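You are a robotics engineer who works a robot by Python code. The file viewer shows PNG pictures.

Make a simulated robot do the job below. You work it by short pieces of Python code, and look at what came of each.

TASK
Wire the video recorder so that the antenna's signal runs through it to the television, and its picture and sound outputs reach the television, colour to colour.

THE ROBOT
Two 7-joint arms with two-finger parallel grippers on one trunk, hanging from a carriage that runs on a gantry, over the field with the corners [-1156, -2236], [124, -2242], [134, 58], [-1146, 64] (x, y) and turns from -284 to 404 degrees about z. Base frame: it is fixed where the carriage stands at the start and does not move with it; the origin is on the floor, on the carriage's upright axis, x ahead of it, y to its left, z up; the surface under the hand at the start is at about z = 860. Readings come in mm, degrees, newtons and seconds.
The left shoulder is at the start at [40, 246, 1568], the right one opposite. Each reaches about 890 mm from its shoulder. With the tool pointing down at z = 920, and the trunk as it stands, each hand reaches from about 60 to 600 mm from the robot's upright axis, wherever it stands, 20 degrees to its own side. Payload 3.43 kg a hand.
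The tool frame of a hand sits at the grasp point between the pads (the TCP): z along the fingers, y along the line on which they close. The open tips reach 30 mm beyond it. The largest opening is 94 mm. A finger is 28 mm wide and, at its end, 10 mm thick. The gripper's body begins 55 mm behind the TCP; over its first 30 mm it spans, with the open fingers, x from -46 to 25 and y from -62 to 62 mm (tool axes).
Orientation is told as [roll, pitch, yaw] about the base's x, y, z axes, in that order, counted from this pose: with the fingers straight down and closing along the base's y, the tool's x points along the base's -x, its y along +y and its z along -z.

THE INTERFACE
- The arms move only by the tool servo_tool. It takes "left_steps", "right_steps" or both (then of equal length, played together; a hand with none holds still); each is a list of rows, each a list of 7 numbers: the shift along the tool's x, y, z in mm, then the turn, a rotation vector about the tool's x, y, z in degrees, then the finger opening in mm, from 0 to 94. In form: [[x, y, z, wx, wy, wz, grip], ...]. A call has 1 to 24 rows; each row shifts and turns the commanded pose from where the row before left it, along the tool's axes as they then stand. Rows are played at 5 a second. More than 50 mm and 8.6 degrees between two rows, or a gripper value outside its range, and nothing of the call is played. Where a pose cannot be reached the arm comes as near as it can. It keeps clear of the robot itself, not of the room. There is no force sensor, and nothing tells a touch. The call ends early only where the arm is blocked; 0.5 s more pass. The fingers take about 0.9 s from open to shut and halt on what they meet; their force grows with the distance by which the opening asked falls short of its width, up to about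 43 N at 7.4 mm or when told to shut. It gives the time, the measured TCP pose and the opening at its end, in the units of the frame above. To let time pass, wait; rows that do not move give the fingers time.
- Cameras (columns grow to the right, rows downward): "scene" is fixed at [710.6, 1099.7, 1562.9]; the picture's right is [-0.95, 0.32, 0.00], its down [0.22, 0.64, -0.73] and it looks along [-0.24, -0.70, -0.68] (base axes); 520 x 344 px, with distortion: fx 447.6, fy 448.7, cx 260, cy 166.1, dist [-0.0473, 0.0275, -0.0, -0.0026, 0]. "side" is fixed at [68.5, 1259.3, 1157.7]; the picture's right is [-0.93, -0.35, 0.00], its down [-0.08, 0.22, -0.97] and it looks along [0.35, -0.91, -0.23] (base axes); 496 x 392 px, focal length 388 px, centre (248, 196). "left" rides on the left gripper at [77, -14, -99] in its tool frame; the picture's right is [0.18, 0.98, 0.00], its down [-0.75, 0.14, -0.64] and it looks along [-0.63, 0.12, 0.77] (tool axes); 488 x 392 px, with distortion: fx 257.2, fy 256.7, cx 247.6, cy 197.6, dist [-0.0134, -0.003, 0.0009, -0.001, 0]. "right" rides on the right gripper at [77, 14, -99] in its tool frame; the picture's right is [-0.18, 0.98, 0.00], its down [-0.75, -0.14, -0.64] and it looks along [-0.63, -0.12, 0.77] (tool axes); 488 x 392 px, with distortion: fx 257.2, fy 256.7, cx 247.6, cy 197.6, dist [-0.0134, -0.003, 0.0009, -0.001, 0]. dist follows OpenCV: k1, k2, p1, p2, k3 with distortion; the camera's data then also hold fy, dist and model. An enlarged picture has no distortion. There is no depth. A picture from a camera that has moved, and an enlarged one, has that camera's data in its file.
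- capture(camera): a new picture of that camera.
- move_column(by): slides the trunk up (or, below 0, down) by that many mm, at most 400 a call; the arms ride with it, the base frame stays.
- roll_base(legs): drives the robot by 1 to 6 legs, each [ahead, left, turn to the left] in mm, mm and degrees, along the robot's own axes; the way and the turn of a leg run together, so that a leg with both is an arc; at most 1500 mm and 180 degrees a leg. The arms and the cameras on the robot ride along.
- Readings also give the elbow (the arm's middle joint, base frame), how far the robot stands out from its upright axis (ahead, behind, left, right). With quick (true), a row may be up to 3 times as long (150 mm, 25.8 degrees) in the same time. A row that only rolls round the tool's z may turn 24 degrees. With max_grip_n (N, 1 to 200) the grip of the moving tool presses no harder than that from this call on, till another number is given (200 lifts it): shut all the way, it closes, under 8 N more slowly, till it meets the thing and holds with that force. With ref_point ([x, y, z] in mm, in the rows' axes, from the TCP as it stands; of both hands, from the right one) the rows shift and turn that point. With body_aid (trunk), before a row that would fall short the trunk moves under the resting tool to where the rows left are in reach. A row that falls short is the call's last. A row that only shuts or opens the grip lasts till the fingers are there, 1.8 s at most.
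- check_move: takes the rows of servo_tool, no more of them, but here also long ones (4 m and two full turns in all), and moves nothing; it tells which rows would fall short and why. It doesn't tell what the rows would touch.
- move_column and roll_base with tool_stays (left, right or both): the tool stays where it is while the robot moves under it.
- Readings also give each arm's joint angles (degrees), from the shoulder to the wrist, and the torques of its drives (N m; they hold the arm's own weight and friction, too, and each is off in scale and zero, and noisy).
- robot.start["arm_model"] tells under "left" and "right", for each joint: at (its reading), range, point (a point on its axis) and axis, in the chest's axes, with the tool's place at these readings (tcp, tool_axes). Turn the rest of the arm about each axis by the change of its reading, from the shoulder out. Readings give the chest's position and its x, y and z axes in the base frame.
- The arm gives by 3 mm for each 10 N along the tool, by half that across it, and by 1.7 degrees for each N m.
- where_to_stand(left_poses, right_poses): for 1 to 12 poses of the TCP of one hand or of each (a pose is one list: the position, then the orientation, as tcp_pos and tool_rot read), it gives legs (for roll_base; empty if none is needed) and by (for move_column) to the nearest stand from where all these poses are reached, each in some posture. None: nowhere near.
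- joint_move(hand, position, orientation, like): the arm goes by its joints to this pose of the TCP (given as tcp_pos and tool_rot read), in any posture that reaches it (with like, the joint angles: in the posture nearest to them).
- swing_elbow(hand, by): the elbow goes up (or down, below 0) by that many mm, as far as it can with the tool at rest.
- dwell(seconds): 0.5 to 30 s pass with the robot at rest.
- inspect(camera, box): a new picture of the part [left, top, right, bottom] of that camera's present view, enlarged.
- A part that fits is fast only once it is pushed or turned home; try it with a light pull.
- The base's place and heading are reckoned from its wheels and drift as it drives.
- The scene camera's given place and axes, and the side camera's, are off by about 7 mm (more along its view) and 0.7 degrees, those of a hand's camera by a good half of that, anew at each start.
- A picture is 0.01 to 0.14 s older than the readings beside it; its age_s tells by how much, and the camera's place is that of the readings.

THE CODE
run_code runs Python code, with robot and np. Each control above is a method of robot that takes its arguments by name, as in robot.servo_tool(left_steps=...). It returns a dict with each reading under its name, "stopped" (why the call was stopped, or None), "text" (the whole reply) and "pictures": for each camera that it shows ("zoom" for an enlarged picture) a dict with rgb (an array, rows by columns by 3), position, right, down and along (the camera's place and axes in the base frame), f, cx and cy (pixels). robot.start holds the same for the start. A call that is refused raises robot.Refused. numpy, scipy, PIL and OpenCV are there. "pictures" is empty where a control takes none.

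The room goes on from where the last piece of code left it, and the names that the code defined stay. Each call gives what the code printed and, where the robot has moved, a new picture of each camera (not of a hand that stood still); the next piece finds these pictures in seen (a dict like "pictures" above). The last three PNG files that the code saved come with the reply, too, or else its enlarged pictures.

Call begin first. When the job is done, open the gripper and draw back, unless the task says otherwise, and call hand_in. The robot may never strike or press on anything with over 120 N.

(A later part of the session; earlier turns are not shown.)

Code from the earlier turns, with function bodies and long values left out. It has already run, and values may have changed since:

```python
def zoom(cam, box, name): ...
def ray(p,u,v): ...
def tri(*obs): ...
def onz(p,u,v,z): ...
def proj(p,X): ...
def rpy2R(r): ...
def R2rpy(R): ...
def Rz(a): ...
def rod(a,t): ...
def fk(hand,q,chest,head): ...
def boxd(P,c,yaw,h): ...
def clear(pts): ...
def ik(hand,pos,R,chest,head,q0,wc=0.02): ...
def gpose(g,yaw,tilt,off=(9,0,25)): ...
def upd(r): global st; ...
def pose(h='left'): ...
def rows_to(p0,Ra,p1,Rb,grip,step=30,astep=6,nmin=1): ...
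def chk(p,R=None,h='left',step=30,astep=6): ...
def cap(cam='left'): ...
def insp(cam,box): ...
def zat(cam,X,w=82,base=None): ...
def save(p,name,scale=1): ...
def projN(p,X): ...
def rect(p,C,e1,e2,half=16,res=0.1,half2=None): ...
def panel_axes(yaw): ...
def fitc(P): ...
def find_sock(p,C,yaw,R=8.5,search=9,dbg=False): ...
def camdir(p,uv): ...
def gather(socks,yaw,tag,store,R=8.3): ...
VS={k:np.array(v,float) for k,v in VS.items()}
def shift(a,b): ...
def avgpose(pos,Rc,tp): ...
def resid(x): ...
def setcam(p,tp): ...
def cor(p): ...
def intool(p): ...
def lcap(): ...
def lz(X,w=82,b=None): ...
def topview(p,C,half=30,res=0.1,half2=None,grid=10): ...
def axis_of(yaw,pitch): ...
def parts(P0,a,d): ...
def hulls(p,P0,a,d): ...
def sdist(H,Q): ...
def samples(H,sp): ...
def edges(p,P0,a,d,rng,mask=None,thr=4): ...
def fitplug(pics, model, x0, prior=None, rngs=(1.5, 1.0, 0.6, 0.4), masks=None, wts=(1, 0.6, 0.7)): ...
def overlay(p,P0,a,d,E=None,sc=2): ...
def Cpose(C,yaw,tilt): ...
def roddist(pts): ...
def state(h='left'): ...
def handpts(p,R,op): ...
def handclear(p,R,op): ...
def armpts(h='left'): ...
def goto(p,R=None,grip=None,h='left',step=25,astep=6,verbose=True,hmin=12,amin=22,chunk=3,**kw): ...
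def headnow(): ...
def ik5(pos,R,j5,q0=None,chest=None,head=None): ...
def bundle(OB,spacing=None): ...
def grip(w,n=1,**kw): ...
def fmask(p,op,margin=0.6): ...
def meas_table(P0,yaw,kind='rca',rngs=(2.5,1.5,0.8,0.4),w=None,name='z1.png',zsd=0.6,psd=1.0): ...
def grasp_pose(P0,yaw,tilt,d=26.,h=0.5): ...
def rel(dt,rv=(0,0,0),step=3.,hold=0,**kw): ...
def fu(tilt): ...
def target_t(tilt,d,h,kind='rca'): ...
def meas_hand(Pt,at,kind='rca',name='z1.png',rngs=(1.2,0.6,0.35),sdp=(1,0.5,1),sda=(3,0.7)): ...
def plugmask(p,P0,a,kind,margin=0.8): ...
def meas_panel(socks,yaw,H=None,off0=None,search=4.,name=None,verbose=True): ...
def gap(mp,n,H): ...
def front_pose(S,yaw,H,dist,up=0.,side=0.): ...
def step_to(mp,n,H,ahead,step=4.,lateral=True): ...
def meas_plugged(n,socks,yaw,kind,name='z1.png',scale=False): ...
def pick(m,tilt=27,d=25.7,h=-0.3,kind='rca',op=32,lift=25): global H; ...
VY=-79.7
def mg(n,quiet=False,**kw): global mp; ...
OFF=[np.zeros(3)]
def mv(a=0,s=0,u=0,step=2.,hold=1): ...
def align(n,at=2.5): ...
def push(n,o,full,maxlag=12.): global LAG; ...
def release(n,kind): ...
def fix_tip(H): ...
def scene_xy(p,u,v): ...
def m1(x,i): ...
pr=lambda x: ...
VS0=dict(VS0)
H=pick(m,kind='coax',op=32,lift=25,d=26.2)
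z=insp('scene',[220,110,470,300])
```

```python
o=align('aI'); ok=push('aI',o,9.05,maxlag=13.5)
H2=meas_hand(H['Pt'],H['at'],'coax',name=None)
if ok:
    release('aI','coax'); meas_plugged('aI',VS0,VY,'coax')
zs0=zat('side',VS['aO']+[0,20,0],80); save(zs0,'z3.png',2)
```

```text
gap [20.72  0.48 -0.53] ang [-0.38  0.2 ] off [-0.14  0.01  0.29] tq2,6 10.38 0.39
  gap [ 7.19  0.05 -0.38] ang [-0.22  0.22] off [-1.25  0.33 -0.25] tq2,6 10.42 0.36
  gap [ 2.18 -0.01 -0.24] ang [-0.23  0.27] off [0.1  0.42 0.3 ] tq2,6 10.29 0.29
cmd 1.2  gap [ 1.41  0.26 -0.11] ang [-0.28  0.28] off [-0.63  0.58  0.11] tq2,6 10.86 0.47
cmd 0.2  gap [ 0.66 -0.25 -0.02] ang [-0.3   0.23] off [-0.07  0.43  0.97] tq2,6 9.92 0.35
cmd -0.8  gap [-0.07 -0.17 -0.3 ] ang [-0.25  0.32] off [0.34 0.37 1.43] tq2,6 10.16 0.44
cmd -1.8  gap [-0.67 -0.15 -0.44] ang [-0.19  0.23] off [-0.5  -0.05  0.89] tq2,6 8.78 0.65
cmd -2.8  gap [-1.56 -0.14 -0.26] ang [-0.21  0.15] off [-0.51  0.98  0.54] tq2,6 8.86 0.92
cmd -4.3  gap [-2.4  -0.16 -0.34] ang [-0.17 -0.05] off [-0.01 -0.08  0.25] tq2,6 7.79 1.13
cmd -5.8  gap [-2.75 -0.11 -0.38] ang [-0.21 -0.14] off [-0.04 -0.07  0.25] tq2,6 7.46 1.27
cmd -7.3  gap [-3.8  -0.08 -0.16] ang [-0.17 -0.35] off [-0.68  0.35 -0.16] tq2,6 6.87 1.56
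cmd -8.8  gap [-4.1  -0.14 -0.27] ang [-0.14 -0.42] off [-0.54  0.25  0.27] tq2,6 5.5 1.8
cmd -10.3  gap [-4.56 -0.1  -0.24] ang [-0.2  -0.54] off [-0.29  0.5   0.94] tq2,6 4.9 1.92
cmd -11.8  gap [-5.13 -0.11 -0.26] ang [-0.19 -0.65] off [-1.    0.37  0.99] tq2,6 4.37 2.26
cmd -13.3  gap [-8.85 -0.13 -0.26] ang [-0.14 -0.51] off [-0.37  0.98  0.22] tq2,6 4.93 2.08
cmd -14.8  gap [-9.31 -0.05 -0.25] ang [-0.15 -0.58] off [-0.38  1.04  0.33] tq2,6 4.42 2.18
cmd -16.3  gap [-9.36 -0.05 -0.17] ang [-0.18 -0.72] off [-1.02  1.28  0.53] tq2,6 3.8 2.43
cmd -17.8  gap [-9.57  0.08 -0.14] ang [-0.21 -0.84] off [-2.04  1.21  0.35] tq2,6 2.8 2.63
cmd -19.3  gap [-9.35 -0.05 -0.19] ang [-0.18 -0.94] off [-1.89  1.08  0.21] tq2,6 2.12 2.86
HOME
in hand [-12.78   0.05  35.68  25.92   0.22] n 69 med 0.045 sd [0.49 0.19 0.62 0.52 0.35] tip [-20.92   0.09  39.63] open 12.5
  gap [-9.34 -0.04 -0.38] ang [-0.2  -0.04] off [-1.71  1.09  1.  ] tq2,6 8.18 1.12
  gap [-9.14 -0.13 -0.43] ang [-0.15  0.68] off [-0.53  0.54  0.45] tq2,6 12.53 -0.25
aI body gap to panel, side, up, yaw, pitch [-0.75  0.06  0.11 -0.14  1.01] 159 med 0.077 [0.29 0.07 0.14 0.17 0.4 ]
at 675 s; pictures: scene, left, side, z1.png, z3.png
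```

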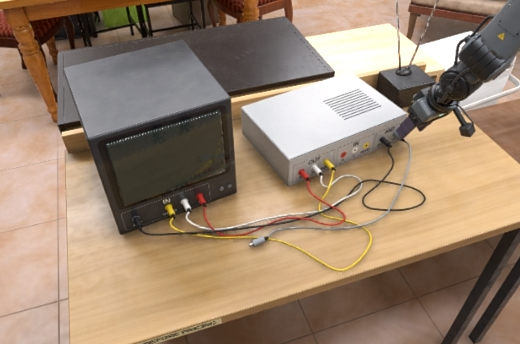

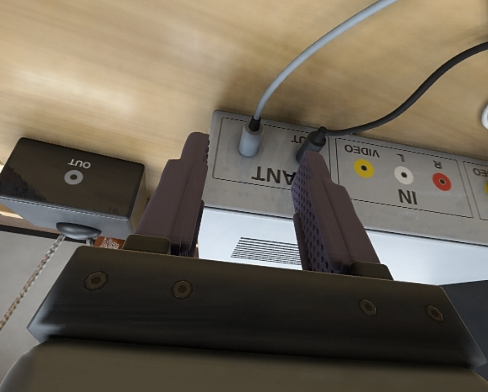

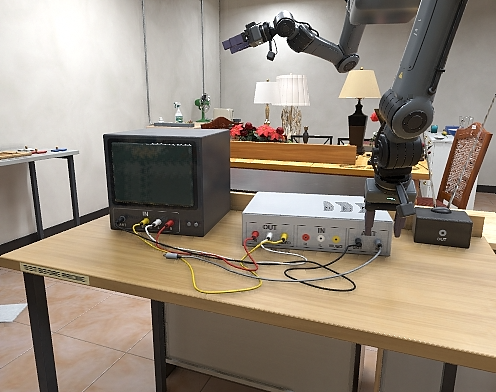

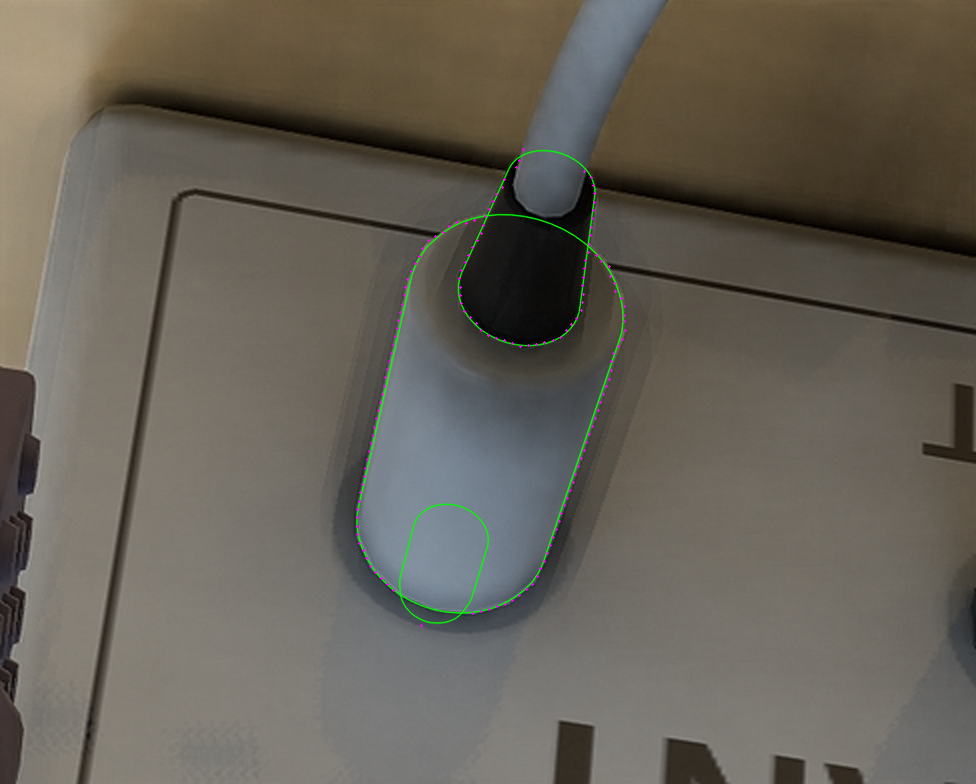

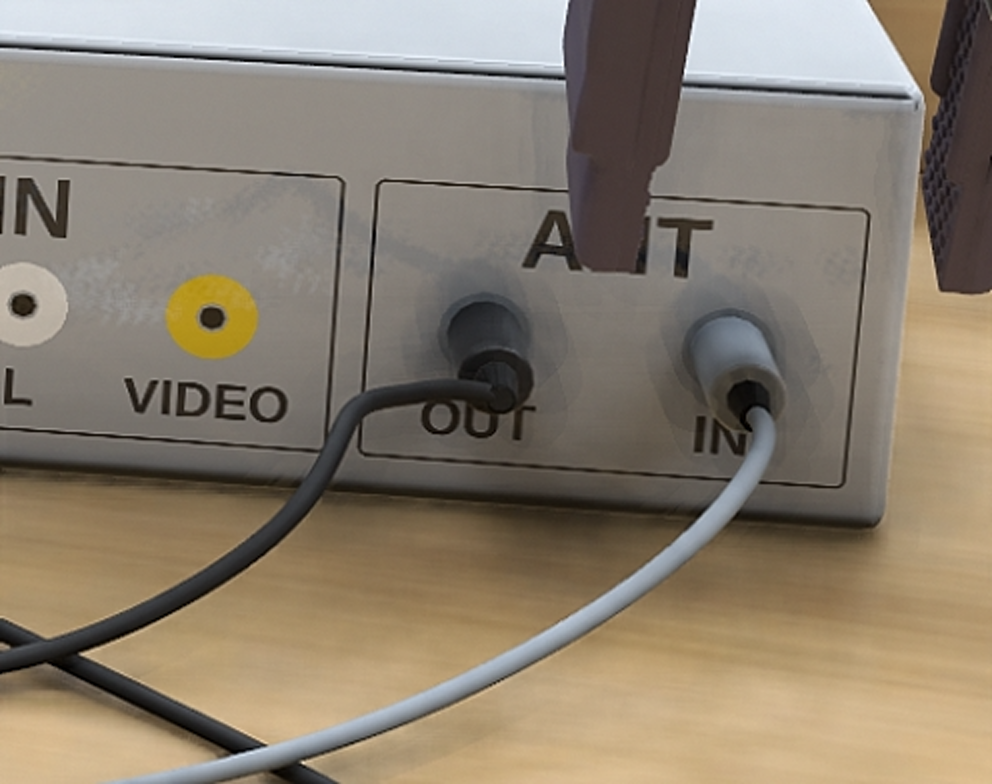

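```python
goto([130,500,950],rpy2R([0,-22,-55]),grip=60)
goto([400,550,950],rpy2R([0,-12,0]))
r=upd(robot.move_column(by=-40,tool_stays='left')); state()
goto([505,535,895],rpy2R([0,-8,18]))
b=lcap(); C_=np.array([530,542,808.]); z=lz(C_,170,b); save(topview(z,C_,50,0.125,grid=10),'z2.png')
```

```text
base [129.0, 53.0, 9.8] chest [ 125.9   51.1 1541.9] tcp [130.4 501.3 949.8] [  0.  -22.  -54.6] q [-49.6, 81.5, -34.3, 101.9, 1.4, 3.5, 19.3] elb [32.3, 624.3, 1478.8] TVclear [566.29 456.25 426.83 411.73] rod 375
base [129.0, 53.0, 9.8] chest [ 125.8   51.1 1541.9] tcp [398.6 548.6 949.5] [  0.1 -12.   -0.2] q [-5.3, 56.1, -24.1, 88.4, -45.2, -29.2, 67.7] elb [82.6, 572.7, 1339.9] TVclear [490.83 254.96 196.72 184.93] rod 356
base [129.0, 53.0, 9.8] chest [ 125.3   53.6 1503.4] tcp [399.1 548.6 949.6] [  0.2 -12.1  -0.5] q [-7.2, 60.4, -21.0, 95.2, -49.8, -29.3, 74.0] elb [77.6, 587.3, 1322.4] TVclear [487.47 256.03 199.14 187.57] rod 334
base [129.0, 53.0, 9.8] chest [ 125.2   53.5 1503.4] tcp [504.7 534.4 895.1] [ 0.1 -7.6 18.3] q [16.7, 39.1, -26.9, 66.1, -54.6, -41.1, 77.9] elb [192.3, 521.5, 1250.5] TVclear [346.56 161.14 104.73 109.66] rod 313
at 683 s; pictures: scene, right, left, side, z2.png
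```

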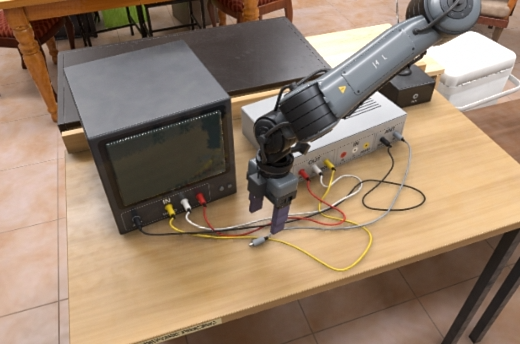

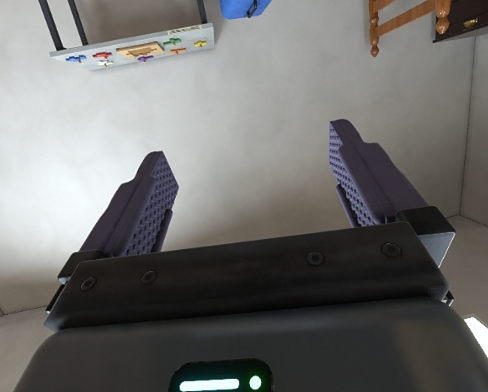

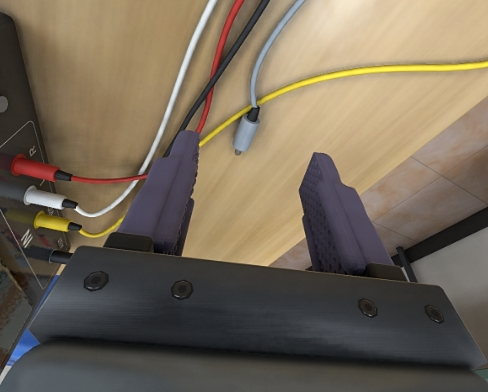

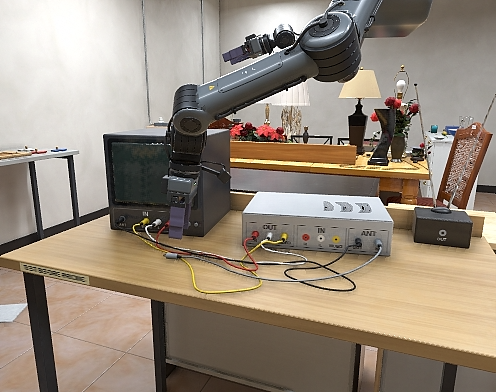

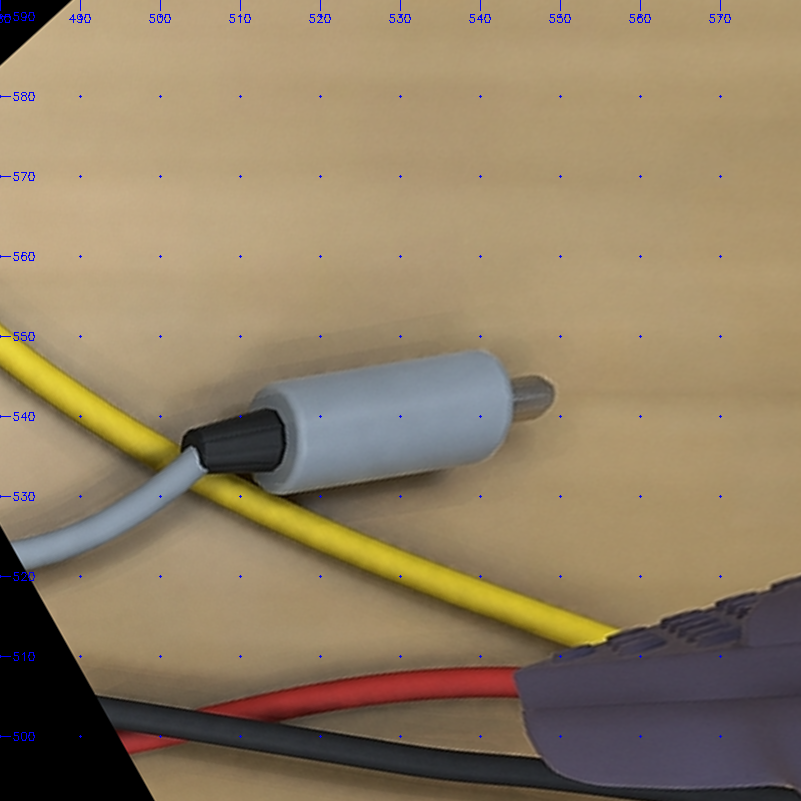

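```python
import inspect as _i
print(state())
p=lcap()
save(p,'cur.png',2)
```

```text
base [129.0, 53.0, 9.8] chest [ 125.2   53.5 1503.4] tcp [504.7 534.4 895.1] [ 0.1 -7.6 18.3] q [16.7, 39.1, -26.9, 66.1, -54.6, -41.1, 77.9] elb [192.3, 521.5, 1250.5] TVclear [346.56 161.14 104.73 109.66] rod 313
[array([ 134.72,  231.  , 1503.4 ]), array([ 122.13,  302.91, 1503.4 ]), array([ 133.39,  369.95, 1427.82]), array([ 190.4 ,  520.55, 1251.02]), array([ 448.16,  569.73, 1140.4 ]), array([ 481.43,  527.77, 1083.44]), array([ 488.35,  530.04, 1028.92])]
at 683 s; pictures: cur.png
```

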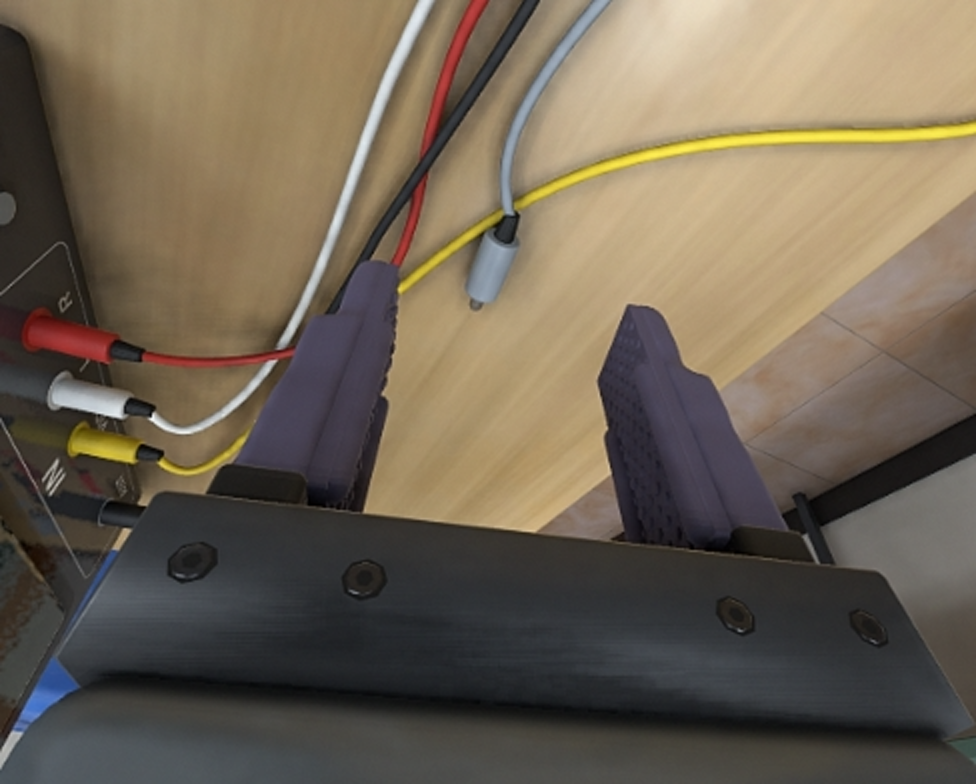

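```python
m=meas_table(np.array([540.3,541.4,808]),10,'coax',psd=3)
print(m)
```

```text
plug [539.14 541.1  808.67   9.24   0.23] n 190 med 0.051 sd [0.3  0.14 0.42 0.21 0.71] | tool [-23.23  -4.78  89.46] tilt -7.31 yawoff -9.06
{'P': array([539.14, 541.1 , 808.67]), 'yaw': np.float64(9.237187033256312), 'pitch': np.float64(0.22953906564196358), 'Pt': array([-23.23,  -4.78,  89.46]), 'at': array([-0.98, -0.16,  0.13]), 'pic': {'position': array([426.24, 490.52, 978.05]), 'right': array([-0.48,  0.88, -0.02]), 'down': array([0.59, 0.34, 0.74]), 'along': array([ 0.65,  0.34, -0.68]), 'f': 1281.9, 'cx': 259.1, 'cy': 504.4, 'age_s': 0.027, 'rgb': array([[[113,  93,  64],
        [111,  92,  64],
        [109,  92,  65],
        ...,
        [193, 170, 134],
        [192, 169, 133],
        [193, 170, 134]],

       [[103,  82,  55],
        [103,  84,  57],
        [ 93,  75,  50],
        ...,
        [191, 169, 133],
        [191, 168, 132],
        [193, 169, 134]],

       [[108,  88,  61],
        [103,  85,  59],
        [ 93,  76,  51],
        ...,
        [191, 169, 133],
        [192, 170, 134],
        [191, 168, 132]],

       ...,

       [[ 60,  55,  68],
        [ 59,  54,  66],
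        [ 58,  52,  61],
        ...,
        [182, 159, 118],
        [179, 156, 115],
        [178, 156, 115]],

       [[ 64,  59,  71],
        [ 58,  53,  64],
        [ 68,  62,  71],
        ...,
        [180, 157, 117],
        [177, 154, 114],
        [176, 153, 112]],

       [[ 64,  59,  73],
        [ 60,  56,  67],
        [ 66,  61,  69],
        ...,
        [178, 155, 116],
        [177, 153, 114],
        [176, 153, 113]]], shape=(392, 488, 3), dtype=uint8), 'pose': (array([504.7, 534.4, 895.1]), array([[-0.94, -0.31,  0.13],
       [-0.31,  0.95,  0.04],
       [-0.13,  0.  , -0.99]])), 'tool': (array([504.64, 534.62, 894.31]), array([[-0.94, -0.31,  0.12],
       [-0.31,  0.95,  0.04],
       [-0.13,  0.  , -0.99]])), 'I': array([[[106.57,  87.08,  59.61],
        [104.84,  86.01,  58.98],
        [100.54,  83.05,  57.07],
        ...,
        [192.19, 169.73, 133.59],
        [191.99, 169.09, 133.18],
        [192.14, 169.01, 133.22]],

       [[104.93,  85.55,  58.54],
        [102.84,  84.12,  57.55],
        [ 98.27,  80.84,  55.31],
        ...,
        [191.81, 169.5 , 133.38],
        [191.76, 169.01, 133.08],
        [191.93, 168.93, 133.1 ]],

       [[102.84,  83.98,  57.85],
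        [100.36,  82.13,  56.38],
        [ 95.97,  78.88,  54.05],
        ...,
        [191.21, 169.14, 132.89],
        [191.44, 169.09, 132.89],
        [191.59, 169.04, 132.89]],

       ...,

       [[ 58.82,  53.74,  65.97],
        [ 59.02,  53.73,  65.14],
        [ 61.91,  56.05,  65.71],
        ...,
        [180.35, 157.35, 116.92],
        [179.17, 156.13, 115.6 ],
        [178.6 , 155.63, 115.06]],

       [[ 60.9 ,  55.95,  67.72],
        [ 61.5 ,  56.38,  67.29],
        [ 64.85,  59.24,  68.43],
        ...,
        [179.15, 156.27, 116.23],
        [178.02, 154.97, 114.79],
        [177.36, 154.34, 114.01]],

       [[ 61.64,  56.81,  68.52],
        [ 62.35,  57.39,  68.16],
        [ 65.81,  60.39,  69.37],
        ...,
        [178.49, 155.63, 115.86],
        [177.49, 154.33, 114.46],
        [176.88, 153.71, 113.66]]], shape=(392, 488, 3), dtype=float32)}, 'tool': (array([504.64, 534.62, 894.31]), array([[-0.94, -0.31,  0.12],
       [-0.31,  0.95,  0.04],
       [-0.13,  0.  , -0.99]]))}
at 683 s; pictures: z1.png
```

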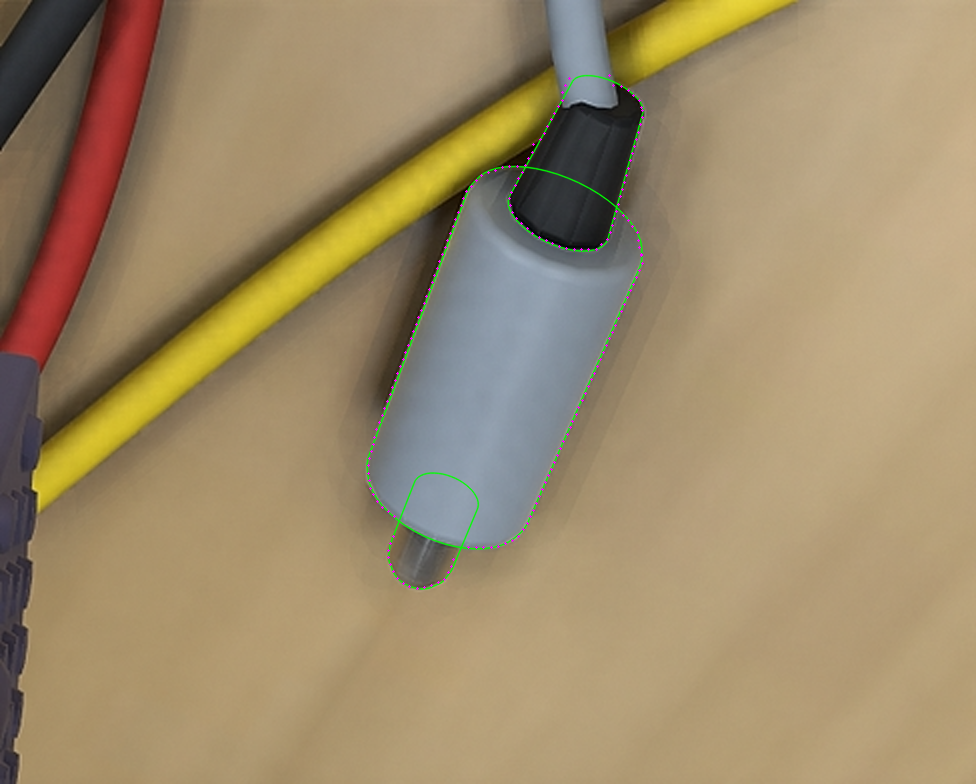

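```python
goto(*grasp_pose(m['P'],m['yaw'],2,d=24,h=30),grip=26,hmin=8,step=12)
m=meas_table(m['P'],m['yaw'],'coax',psd=2,name=None)
goto(*grasp_pose(m['P'],m['yaw'],2,d=24,h=14),grip=26,hmin=8,step=8)
m=meas_table(m['P'],m['yaw'],'coax',psd=2)
print(m['Pt']-target_t(2,24,3.6,'coax'))
```

```text
base [129.1, 53.0, 9.8] chest [ 125.1   53.6 1503.4] tcp [529.4 540.6 862.4] [-0.2 -2.3  9.5] q [29.2, 31.8, -33.4, 42.5, -53.4, -36.7, 60.7] elb [259.1, 487.7, 1255.3] TVclear [285.75 147.77 108.46 114.34] rod 319
plug [539.03 540.21 809.06   9.24   0.1 ] n 191 med 0.076 sd [0.24 0.11 0.38 0.22 0.76] | tool [-8.5  -0.88 52.7 ] tilt -2.24 yawoff -0.16
base [129.0, 53.0, 9.8] chest [ 125.2   53.6 1503.4] tcp [528.9 538.9 844.3] [ 0.1 -1.8  8.8] q [30.5, 29.7, -34.8, 37.1, -50.4, -35.2, 57.0] elb [266.3, 483.0, 1253.9] TVclear [273.89 139.86 106.37 112.37] rod 318
plug [539.68 540.86 809.04   9.13  -0.02] n 188 med 0.058 sd [0.24 0.1  0.33 0.19 0.69] | tool [-10.88   0.69  35.62] tilt -1.89 yawoff 0.33
[-0.78  0.69  8.09]
at 685 s; pictures: scene, left, side, z1.png
```

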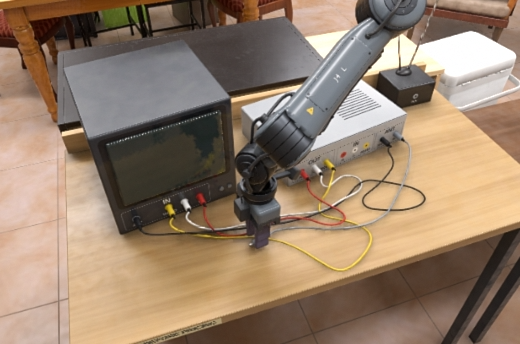

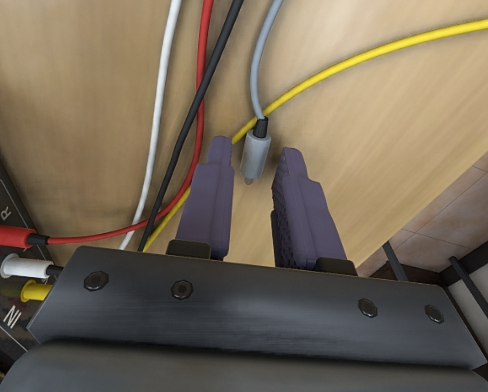

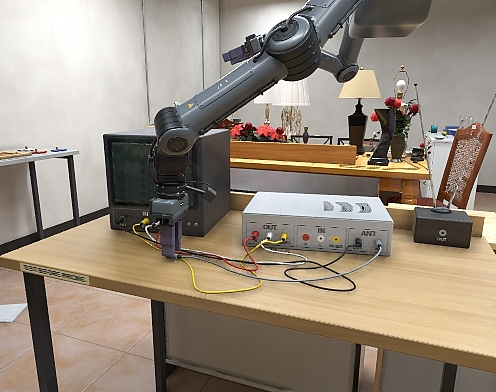

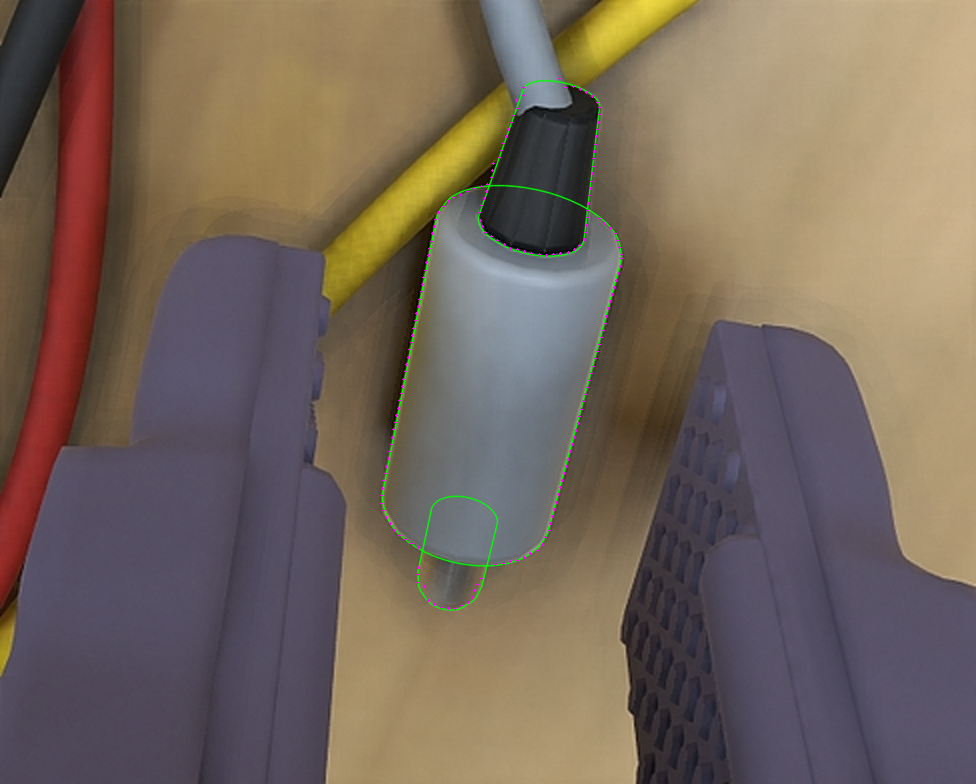

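```python
rel(m['Pt']-target_t(2,24,3.6,'coax'),hold=1)
m=meas_table(m['P'],m['yaw'],'coax',psd=2,name=None)
print(m['Pt']-target_t(2,24,3.6,'coax'))
print(grip(17,1,max_grip_n=15)); print(grip(0,3))
rel(14*fu(2)[1],step=4,hold=1)
p=lcap(); save(p,'cur.png',2)
print(state())
```

```text
plug [539.34 539.91 808.92   9.1    0.11] n 189 med 0.052 sd [0.24 0.1  0.31 0.19 0.66] | tool [-10.18  -0.16  27.61] tilt -1.75 yawoff 0.25
[-0.08 -0.16  0.08]
18.2
13.1
base [129.0, 53.0, 9.8] chest [ 125.2   53.5 1503.4] tcp [529.4 539.3 850.9] [ 0.1 -1.8  8.9] q [30.3, 30.3, -34.3, 38.6, -51.6, -35.9, 58.0] elb [266.1, 484.2, 1254.3] TVclear [276.97 142.53 107.05 113.05] rod 319
[array([ 134.72,  231.  , 1503.4 ]), array([ 122.13,  302.91, 1503.4 ]), array([ 156.9 ,  361.04, 1427.61]), array([ 267.  ,  486.28, 1256.19]), array([ 490.52,  573.59, 1102.88]), array([ 522.48,  539.3 , 1040.3 ]), array([524.2 , 539.63, 985.33])]
at 690 s; pictures: scene, left, side, cur.png
```

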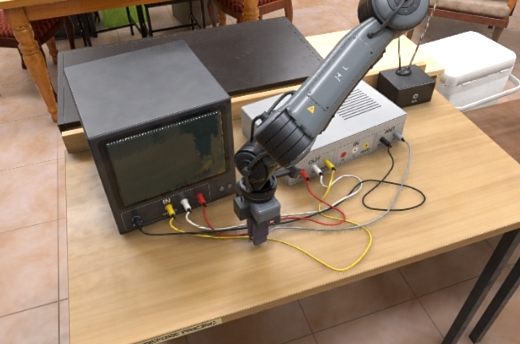

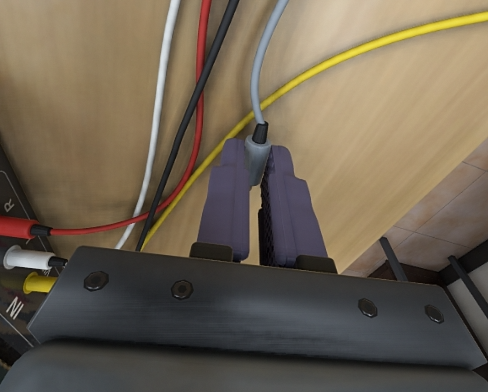

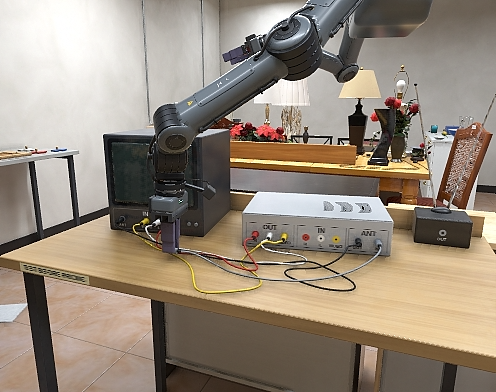

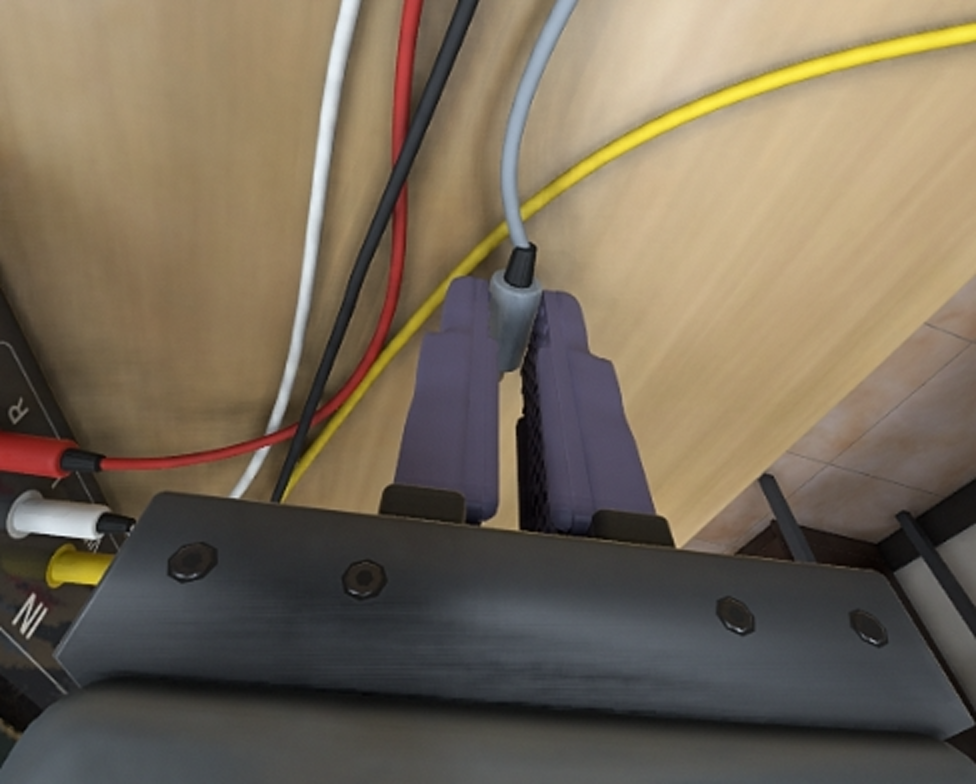

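```python
print(VS0['aI'])
f_t,u_t=fu(2)
rel(np.array([0,50.,0])-4*f_t,step=8,hold=1)
p,R=pose(); print(p)
rel(-13.5*u_t,step=4,hold=1)
print(grip(17)); print(grip(30,2,max_grip_n=200))
rel(30*u_t,step=8,hold=1)
p=lcap(); save(p,'cur.png',2)
print(state())
```

```text
[ 85.08 347.85 836.16]
[516.1 588.  851.3]
17.0
29.9
base [129.0, 53.0, 9.8] chest [ 125.2   53.5 1503.4] tcp [516.3 588.1 866.2] [ 0.1 -1.8  8.9] q [31.5, 34.0, -32.8, 36.4, -54.1, -33.4, 55.0] elb [263.6, 505.9, 1267.4] TVclear [293.62 189.94 156.44 162.44] rod 325
[array([ 134.72,  231.  , 1503.4 ]), array([ 122.13,  302.91, 1503.4 ]), array([ 155.7 ,  366.47, 1431.53]), array([ 263.36,  505.63, 1269.56]), array([ 478.87,  618.16, 1121.29]), array([ 510.73,  587.49, 1056.82]), array([ 512.49,  587.81, 1001.85])]
at 696 s; pictures: scene, left, side, cur.png
```

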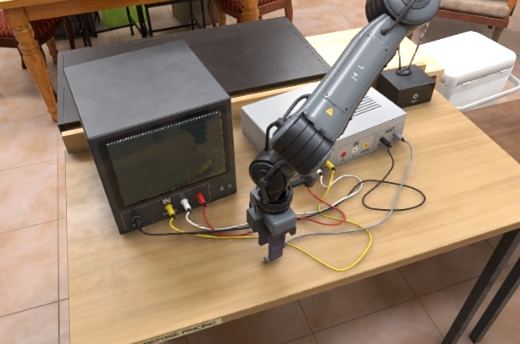

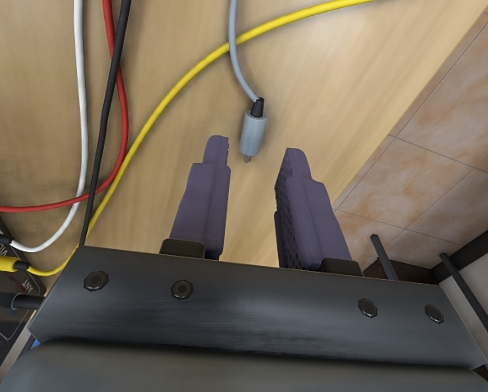

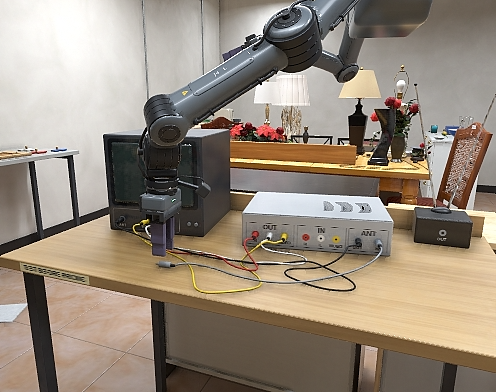

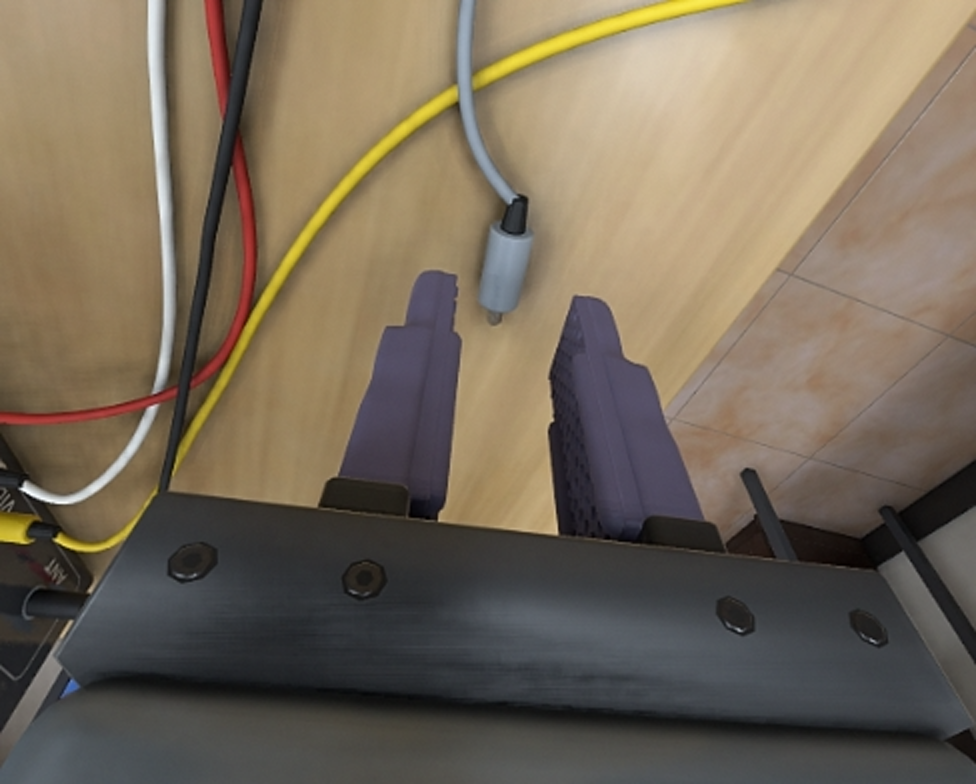

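```python
m=meas_table(np.array([526.5,589.,808.8]),9,'coax',psd=3,name='z2.png')
goto(*grasp_pose(m['P'],m['yaw'],27,h=35),grip=32,step=15)
m=meas_table(m['P'],m['yaw'],'coax',psd=3)
```

```text
plug [527.52 589.02 808.08   9.32   0.66] n 190 med 0.020 sd [0.19 0.08 0.33 0.17 0.73] | tool [-9.18 -0.69 58.47] tilt -1.26 yawoff 0.45
base [129.1, 53.0, 9.8] chest [ 125.2   52.7 1502. ] tcp [501.7 584.  870.6] [  0.  -27.1   9.5] q [6.3, 45.7, -30.6, 68.1, -25.3, -21.3, 58.5] elb [137.8, 539.4, 1256.8] TVclear [402.03 206.94 170.22 168.44] rod 312
plug [527.55 588.01 808.19   9.37   0.78] n 175 med 0.028 sd [0.4  0.12 0.3  0.16 0.45] | tool [ 3.89  0.17 68.12] tilt -26.33 yawoff -0.13
at 697 s; pictures: scene, left, side, z2.png, z1.png
```

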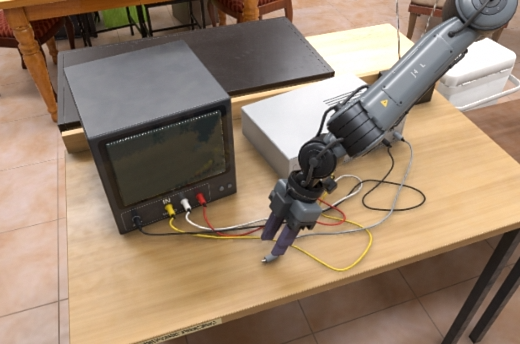

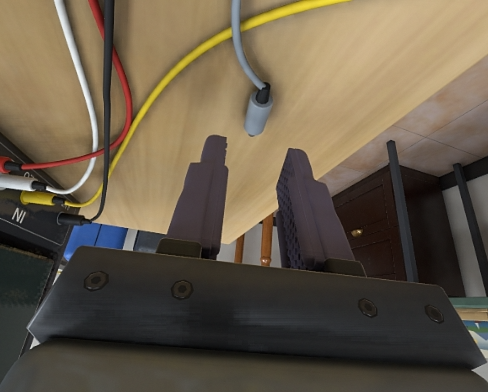

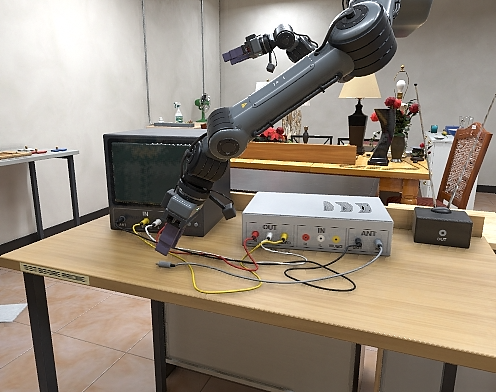

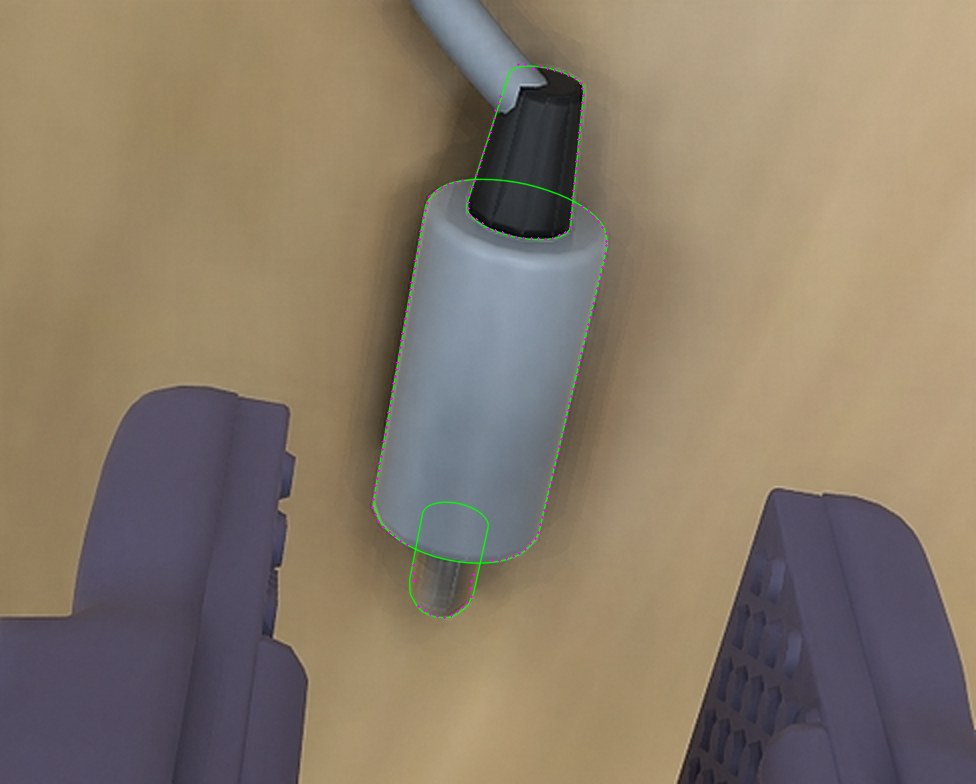

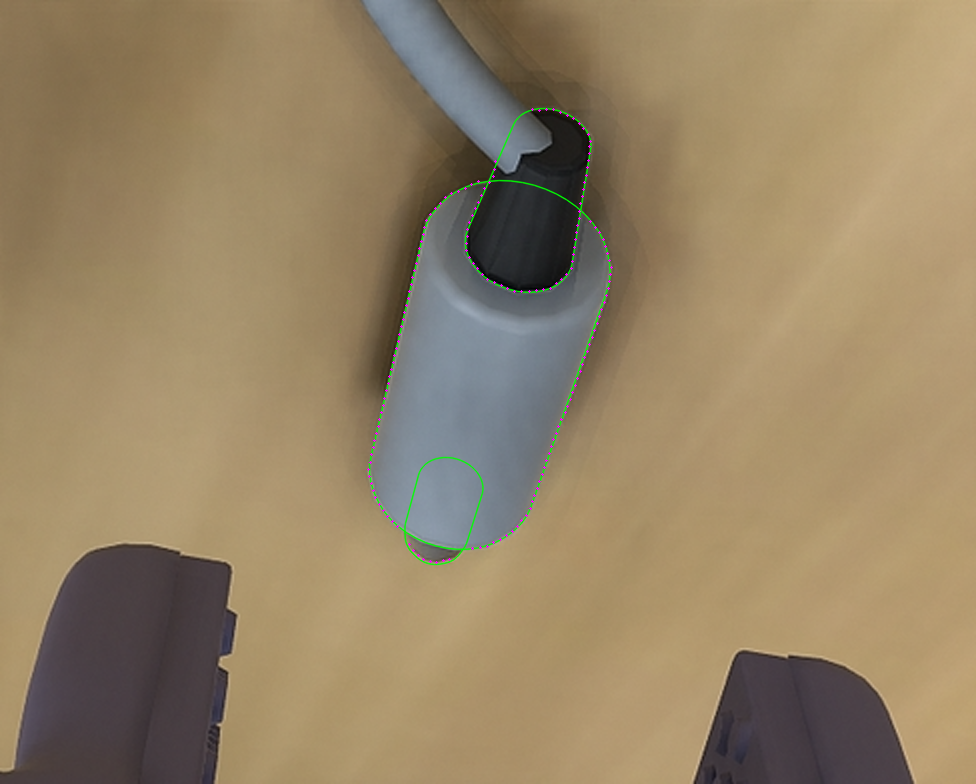

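```python
H=pick(m,kind='coax',op=32,d=26.2)
print({k:v for k,v in H.items() if k in('tip','at','Pt')})
print(state())
```

```text
base [129.0, 53.0, 9.8] chest [ 125.2   52.7 1502. ] tcp [499.1 583.9 842.3] [  0.  -27.1   9.5] q [8.5, 42.1, -32.4, 60.8, -22.8, -18.2, 54.8] elb [147.9, 523.6, 1245.7] TVclear [380.59 200.56 169.34 167.41] rod 306
plug [526.79 588.33 808.3    9.61   0.32] n 158 med 0.041 sd [0.45 0.14 0.25 0.17 0.38] | tool [-9.49  0.25 42.73] tilt -26.73 yawoff 0.10
plug [526.72 588.24 807.23   9.61   0.27] n 155 med 0.045 sd [0.45 0.13 0.23 0.18 0.37] | tool [-11.46  -0.11  36.02] tilt -26.87 yawoff 0.58
 residual f,y,u -0.7800106380618037 -0.11298801389946887 -1.0187353376162696
plug [527.2  587.91 807.84   9.57   0.42] n 153 med 0.036 sd [0.46 0.14 0.23 0.18 0.36] | tool [-12.74  -0.48  35.75] tilt -26.69 yawoff 0.55
in hand [-13.42   0.15  35.82  26.47   0.23] n 71 med 0.038 sd [0.46 0.21 0.59 0.51 0.39] tip [-21.52   0.18  39.86] open 12.2
 tip used [-22.31   0.22  41.  ] corr f,s,u [ 1.22 -0.15 -0.67]
{'Pt': array([-13.42,   0.15,  35.82]), 'at': array([-0.9 ,  0.  ,  0.45]), 'tip': array([-22.31,   0.22,  41.  ])}
base [129.0, 53.0, 9.8] chest [ 125.2   52.7 1502. ] tcp [498.7 583.7 860. ] [  0. -27.   9.] q [6.8, 44.4, -30.9, 65.6, -24.5, -20.0, 56.6] elb [138.2, 532.6, 1254.6] TVclear [395.23 205.53 170.99 168.85] rod 309
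[array([ 134.72,  230.2 , 1502.  ]), array([ 122.13,  302.11, 1502.  ]), array([ 118.32,  373.63, 1429.87]), array([ 138.98,  533.97, 1253.65]), array([ 364.83,  585.63, 1088.07]), array([ 414.34,  570.87, 1029.39]), array([439.09, 574.78, 980.43])]
at 704 s; pictures: scene, left, side, z1.png, z2.png
```

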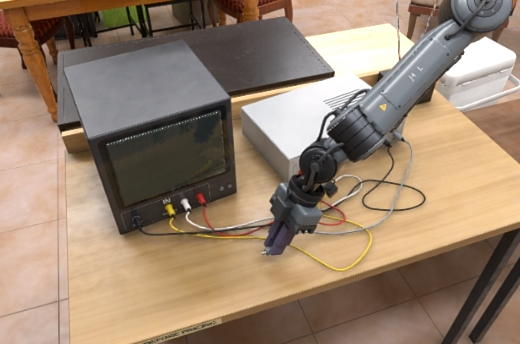

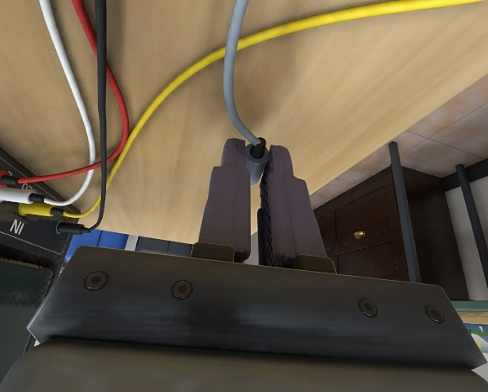

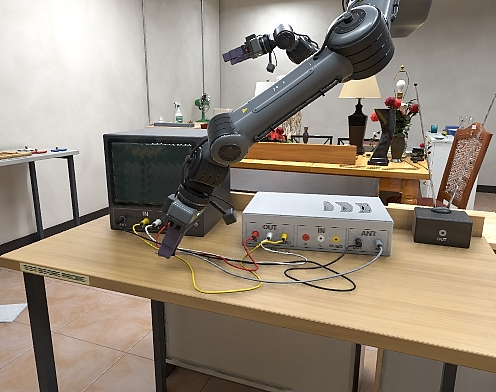

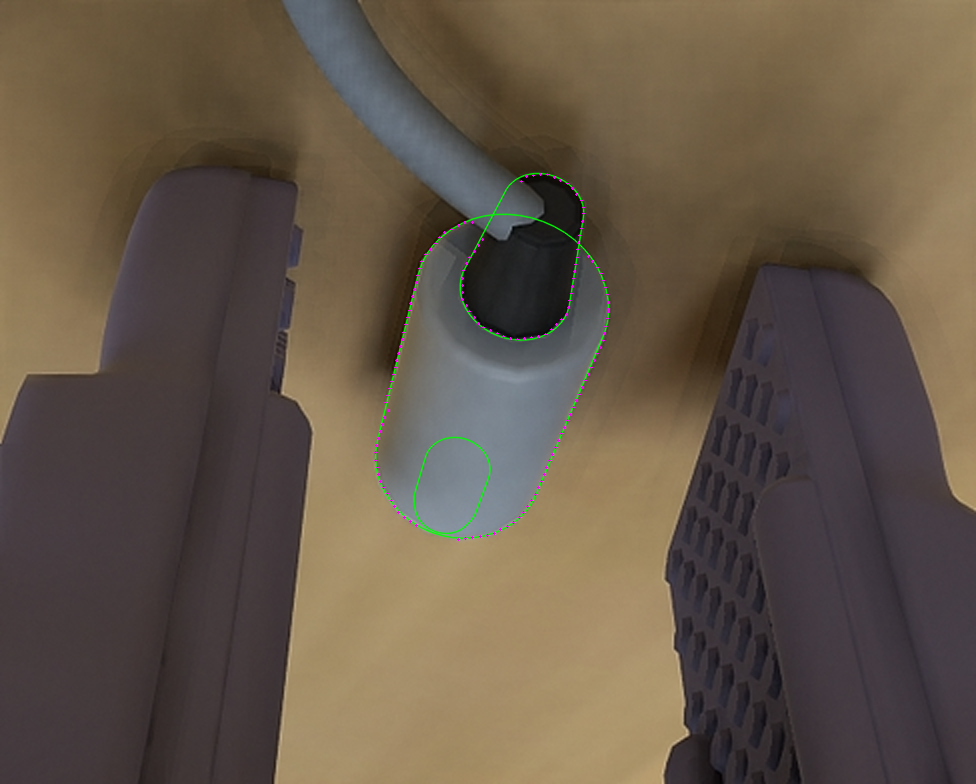

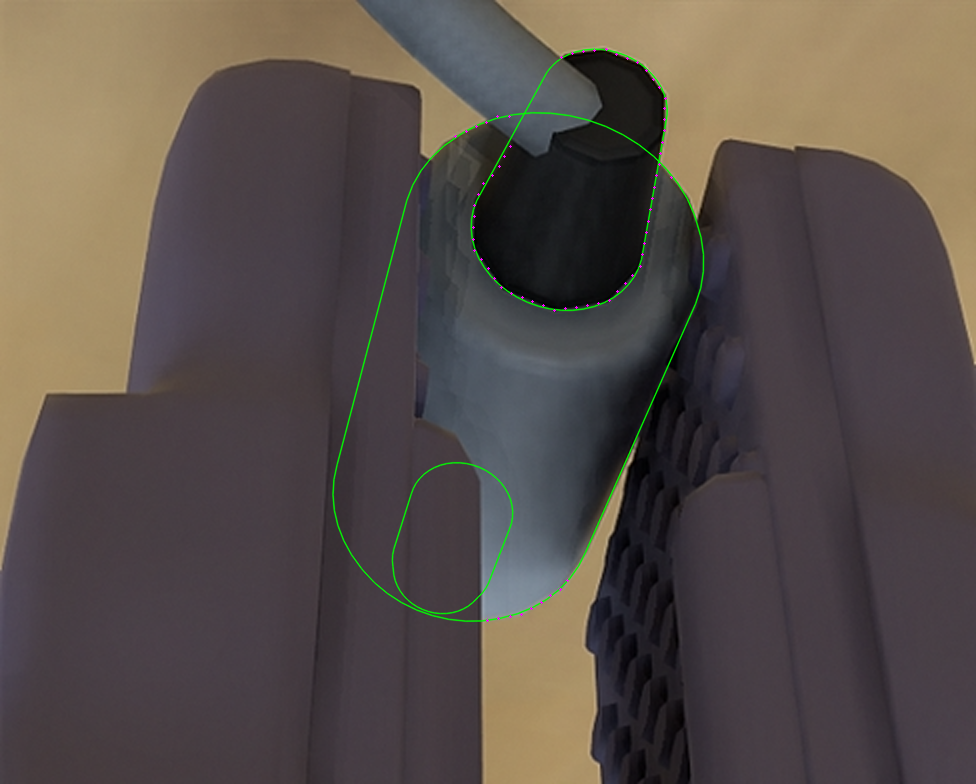

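```python
goto([470,580,920],rpy2R([0,-27,0]),step=15)
upd(robot.move_column(by=40,tool_stays='left'))
goto([380,570,990],rpy2R([0,-27,-25]),step=20)
goto([250,560,1020],rpy2R([0,-27,-55]),step=20)
print(state())
```

```text
base [129.0, 53.0, 9.8] chest [ 125.2   52.7 1502. ] tcp [470.7 580.  920.4] [ -0.1 -27.    0.3] q [-1.1, 55.5, -27.2, 82.0, -30.2, -18.9, 59.9] elb [99.2, 570.9, 1294.5] TVclear [459.65 244.8  195.84 186.86] rod 325
base [129.0, 53.0, 9.8] chest [ 125.5   52.1 1541. ] tcp [382.3 570.8 991.5] [  0.1 -26.9 -25.3] q [-15.5, 72.9, -28.4, 93.6, -25.1, -1.9, 48.9] elb [59.8, 613.2, 1425.0] TVclear [545.36 333.36 282.61 255.04] rod 374
base [129.0, 53.0, 9.8] chest [ 125.6   52.  1540.9] tcp [ 249.6  559.4 1018.7] [  0.  -27.1 -54.7] q [-33.9, 94.1, -37.3, 102.2, -4.6, 14.9, 32.5] elb [88.0, 640.8, 1533.9] TVclear [566.04 419.46 379.73 351.06] rod 375
base [129.0, 53.0, 9.8] chest [ 125.6   52.  1540.9] tcp [ 249.6  559.4 1018.7] [  0.  -27.1 -54.7] q [-33.9, 94.1, -37.3, 102.2, -4.6, 14.9, 32.5] elb [88.0, 640.8, 1533.9] TVclear [566.04 419.46 379.73 351.06] rod 375
[array([ 135.12,  229.5 , 1540.9 ]), array([ 122.53,  301.41, 1540.9 ]), array([ 109.  ,  401.97, 1546.92]), array([  87.19,  639.62, 1531.42]), array([ 179.2 ,  638.55, 1261.93]), array([ 199.16,  629.09, 1186.93]), array([ 213.65,  608.69, 1137.96])]
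at 711 s; pictures: scene, right, left, side
```

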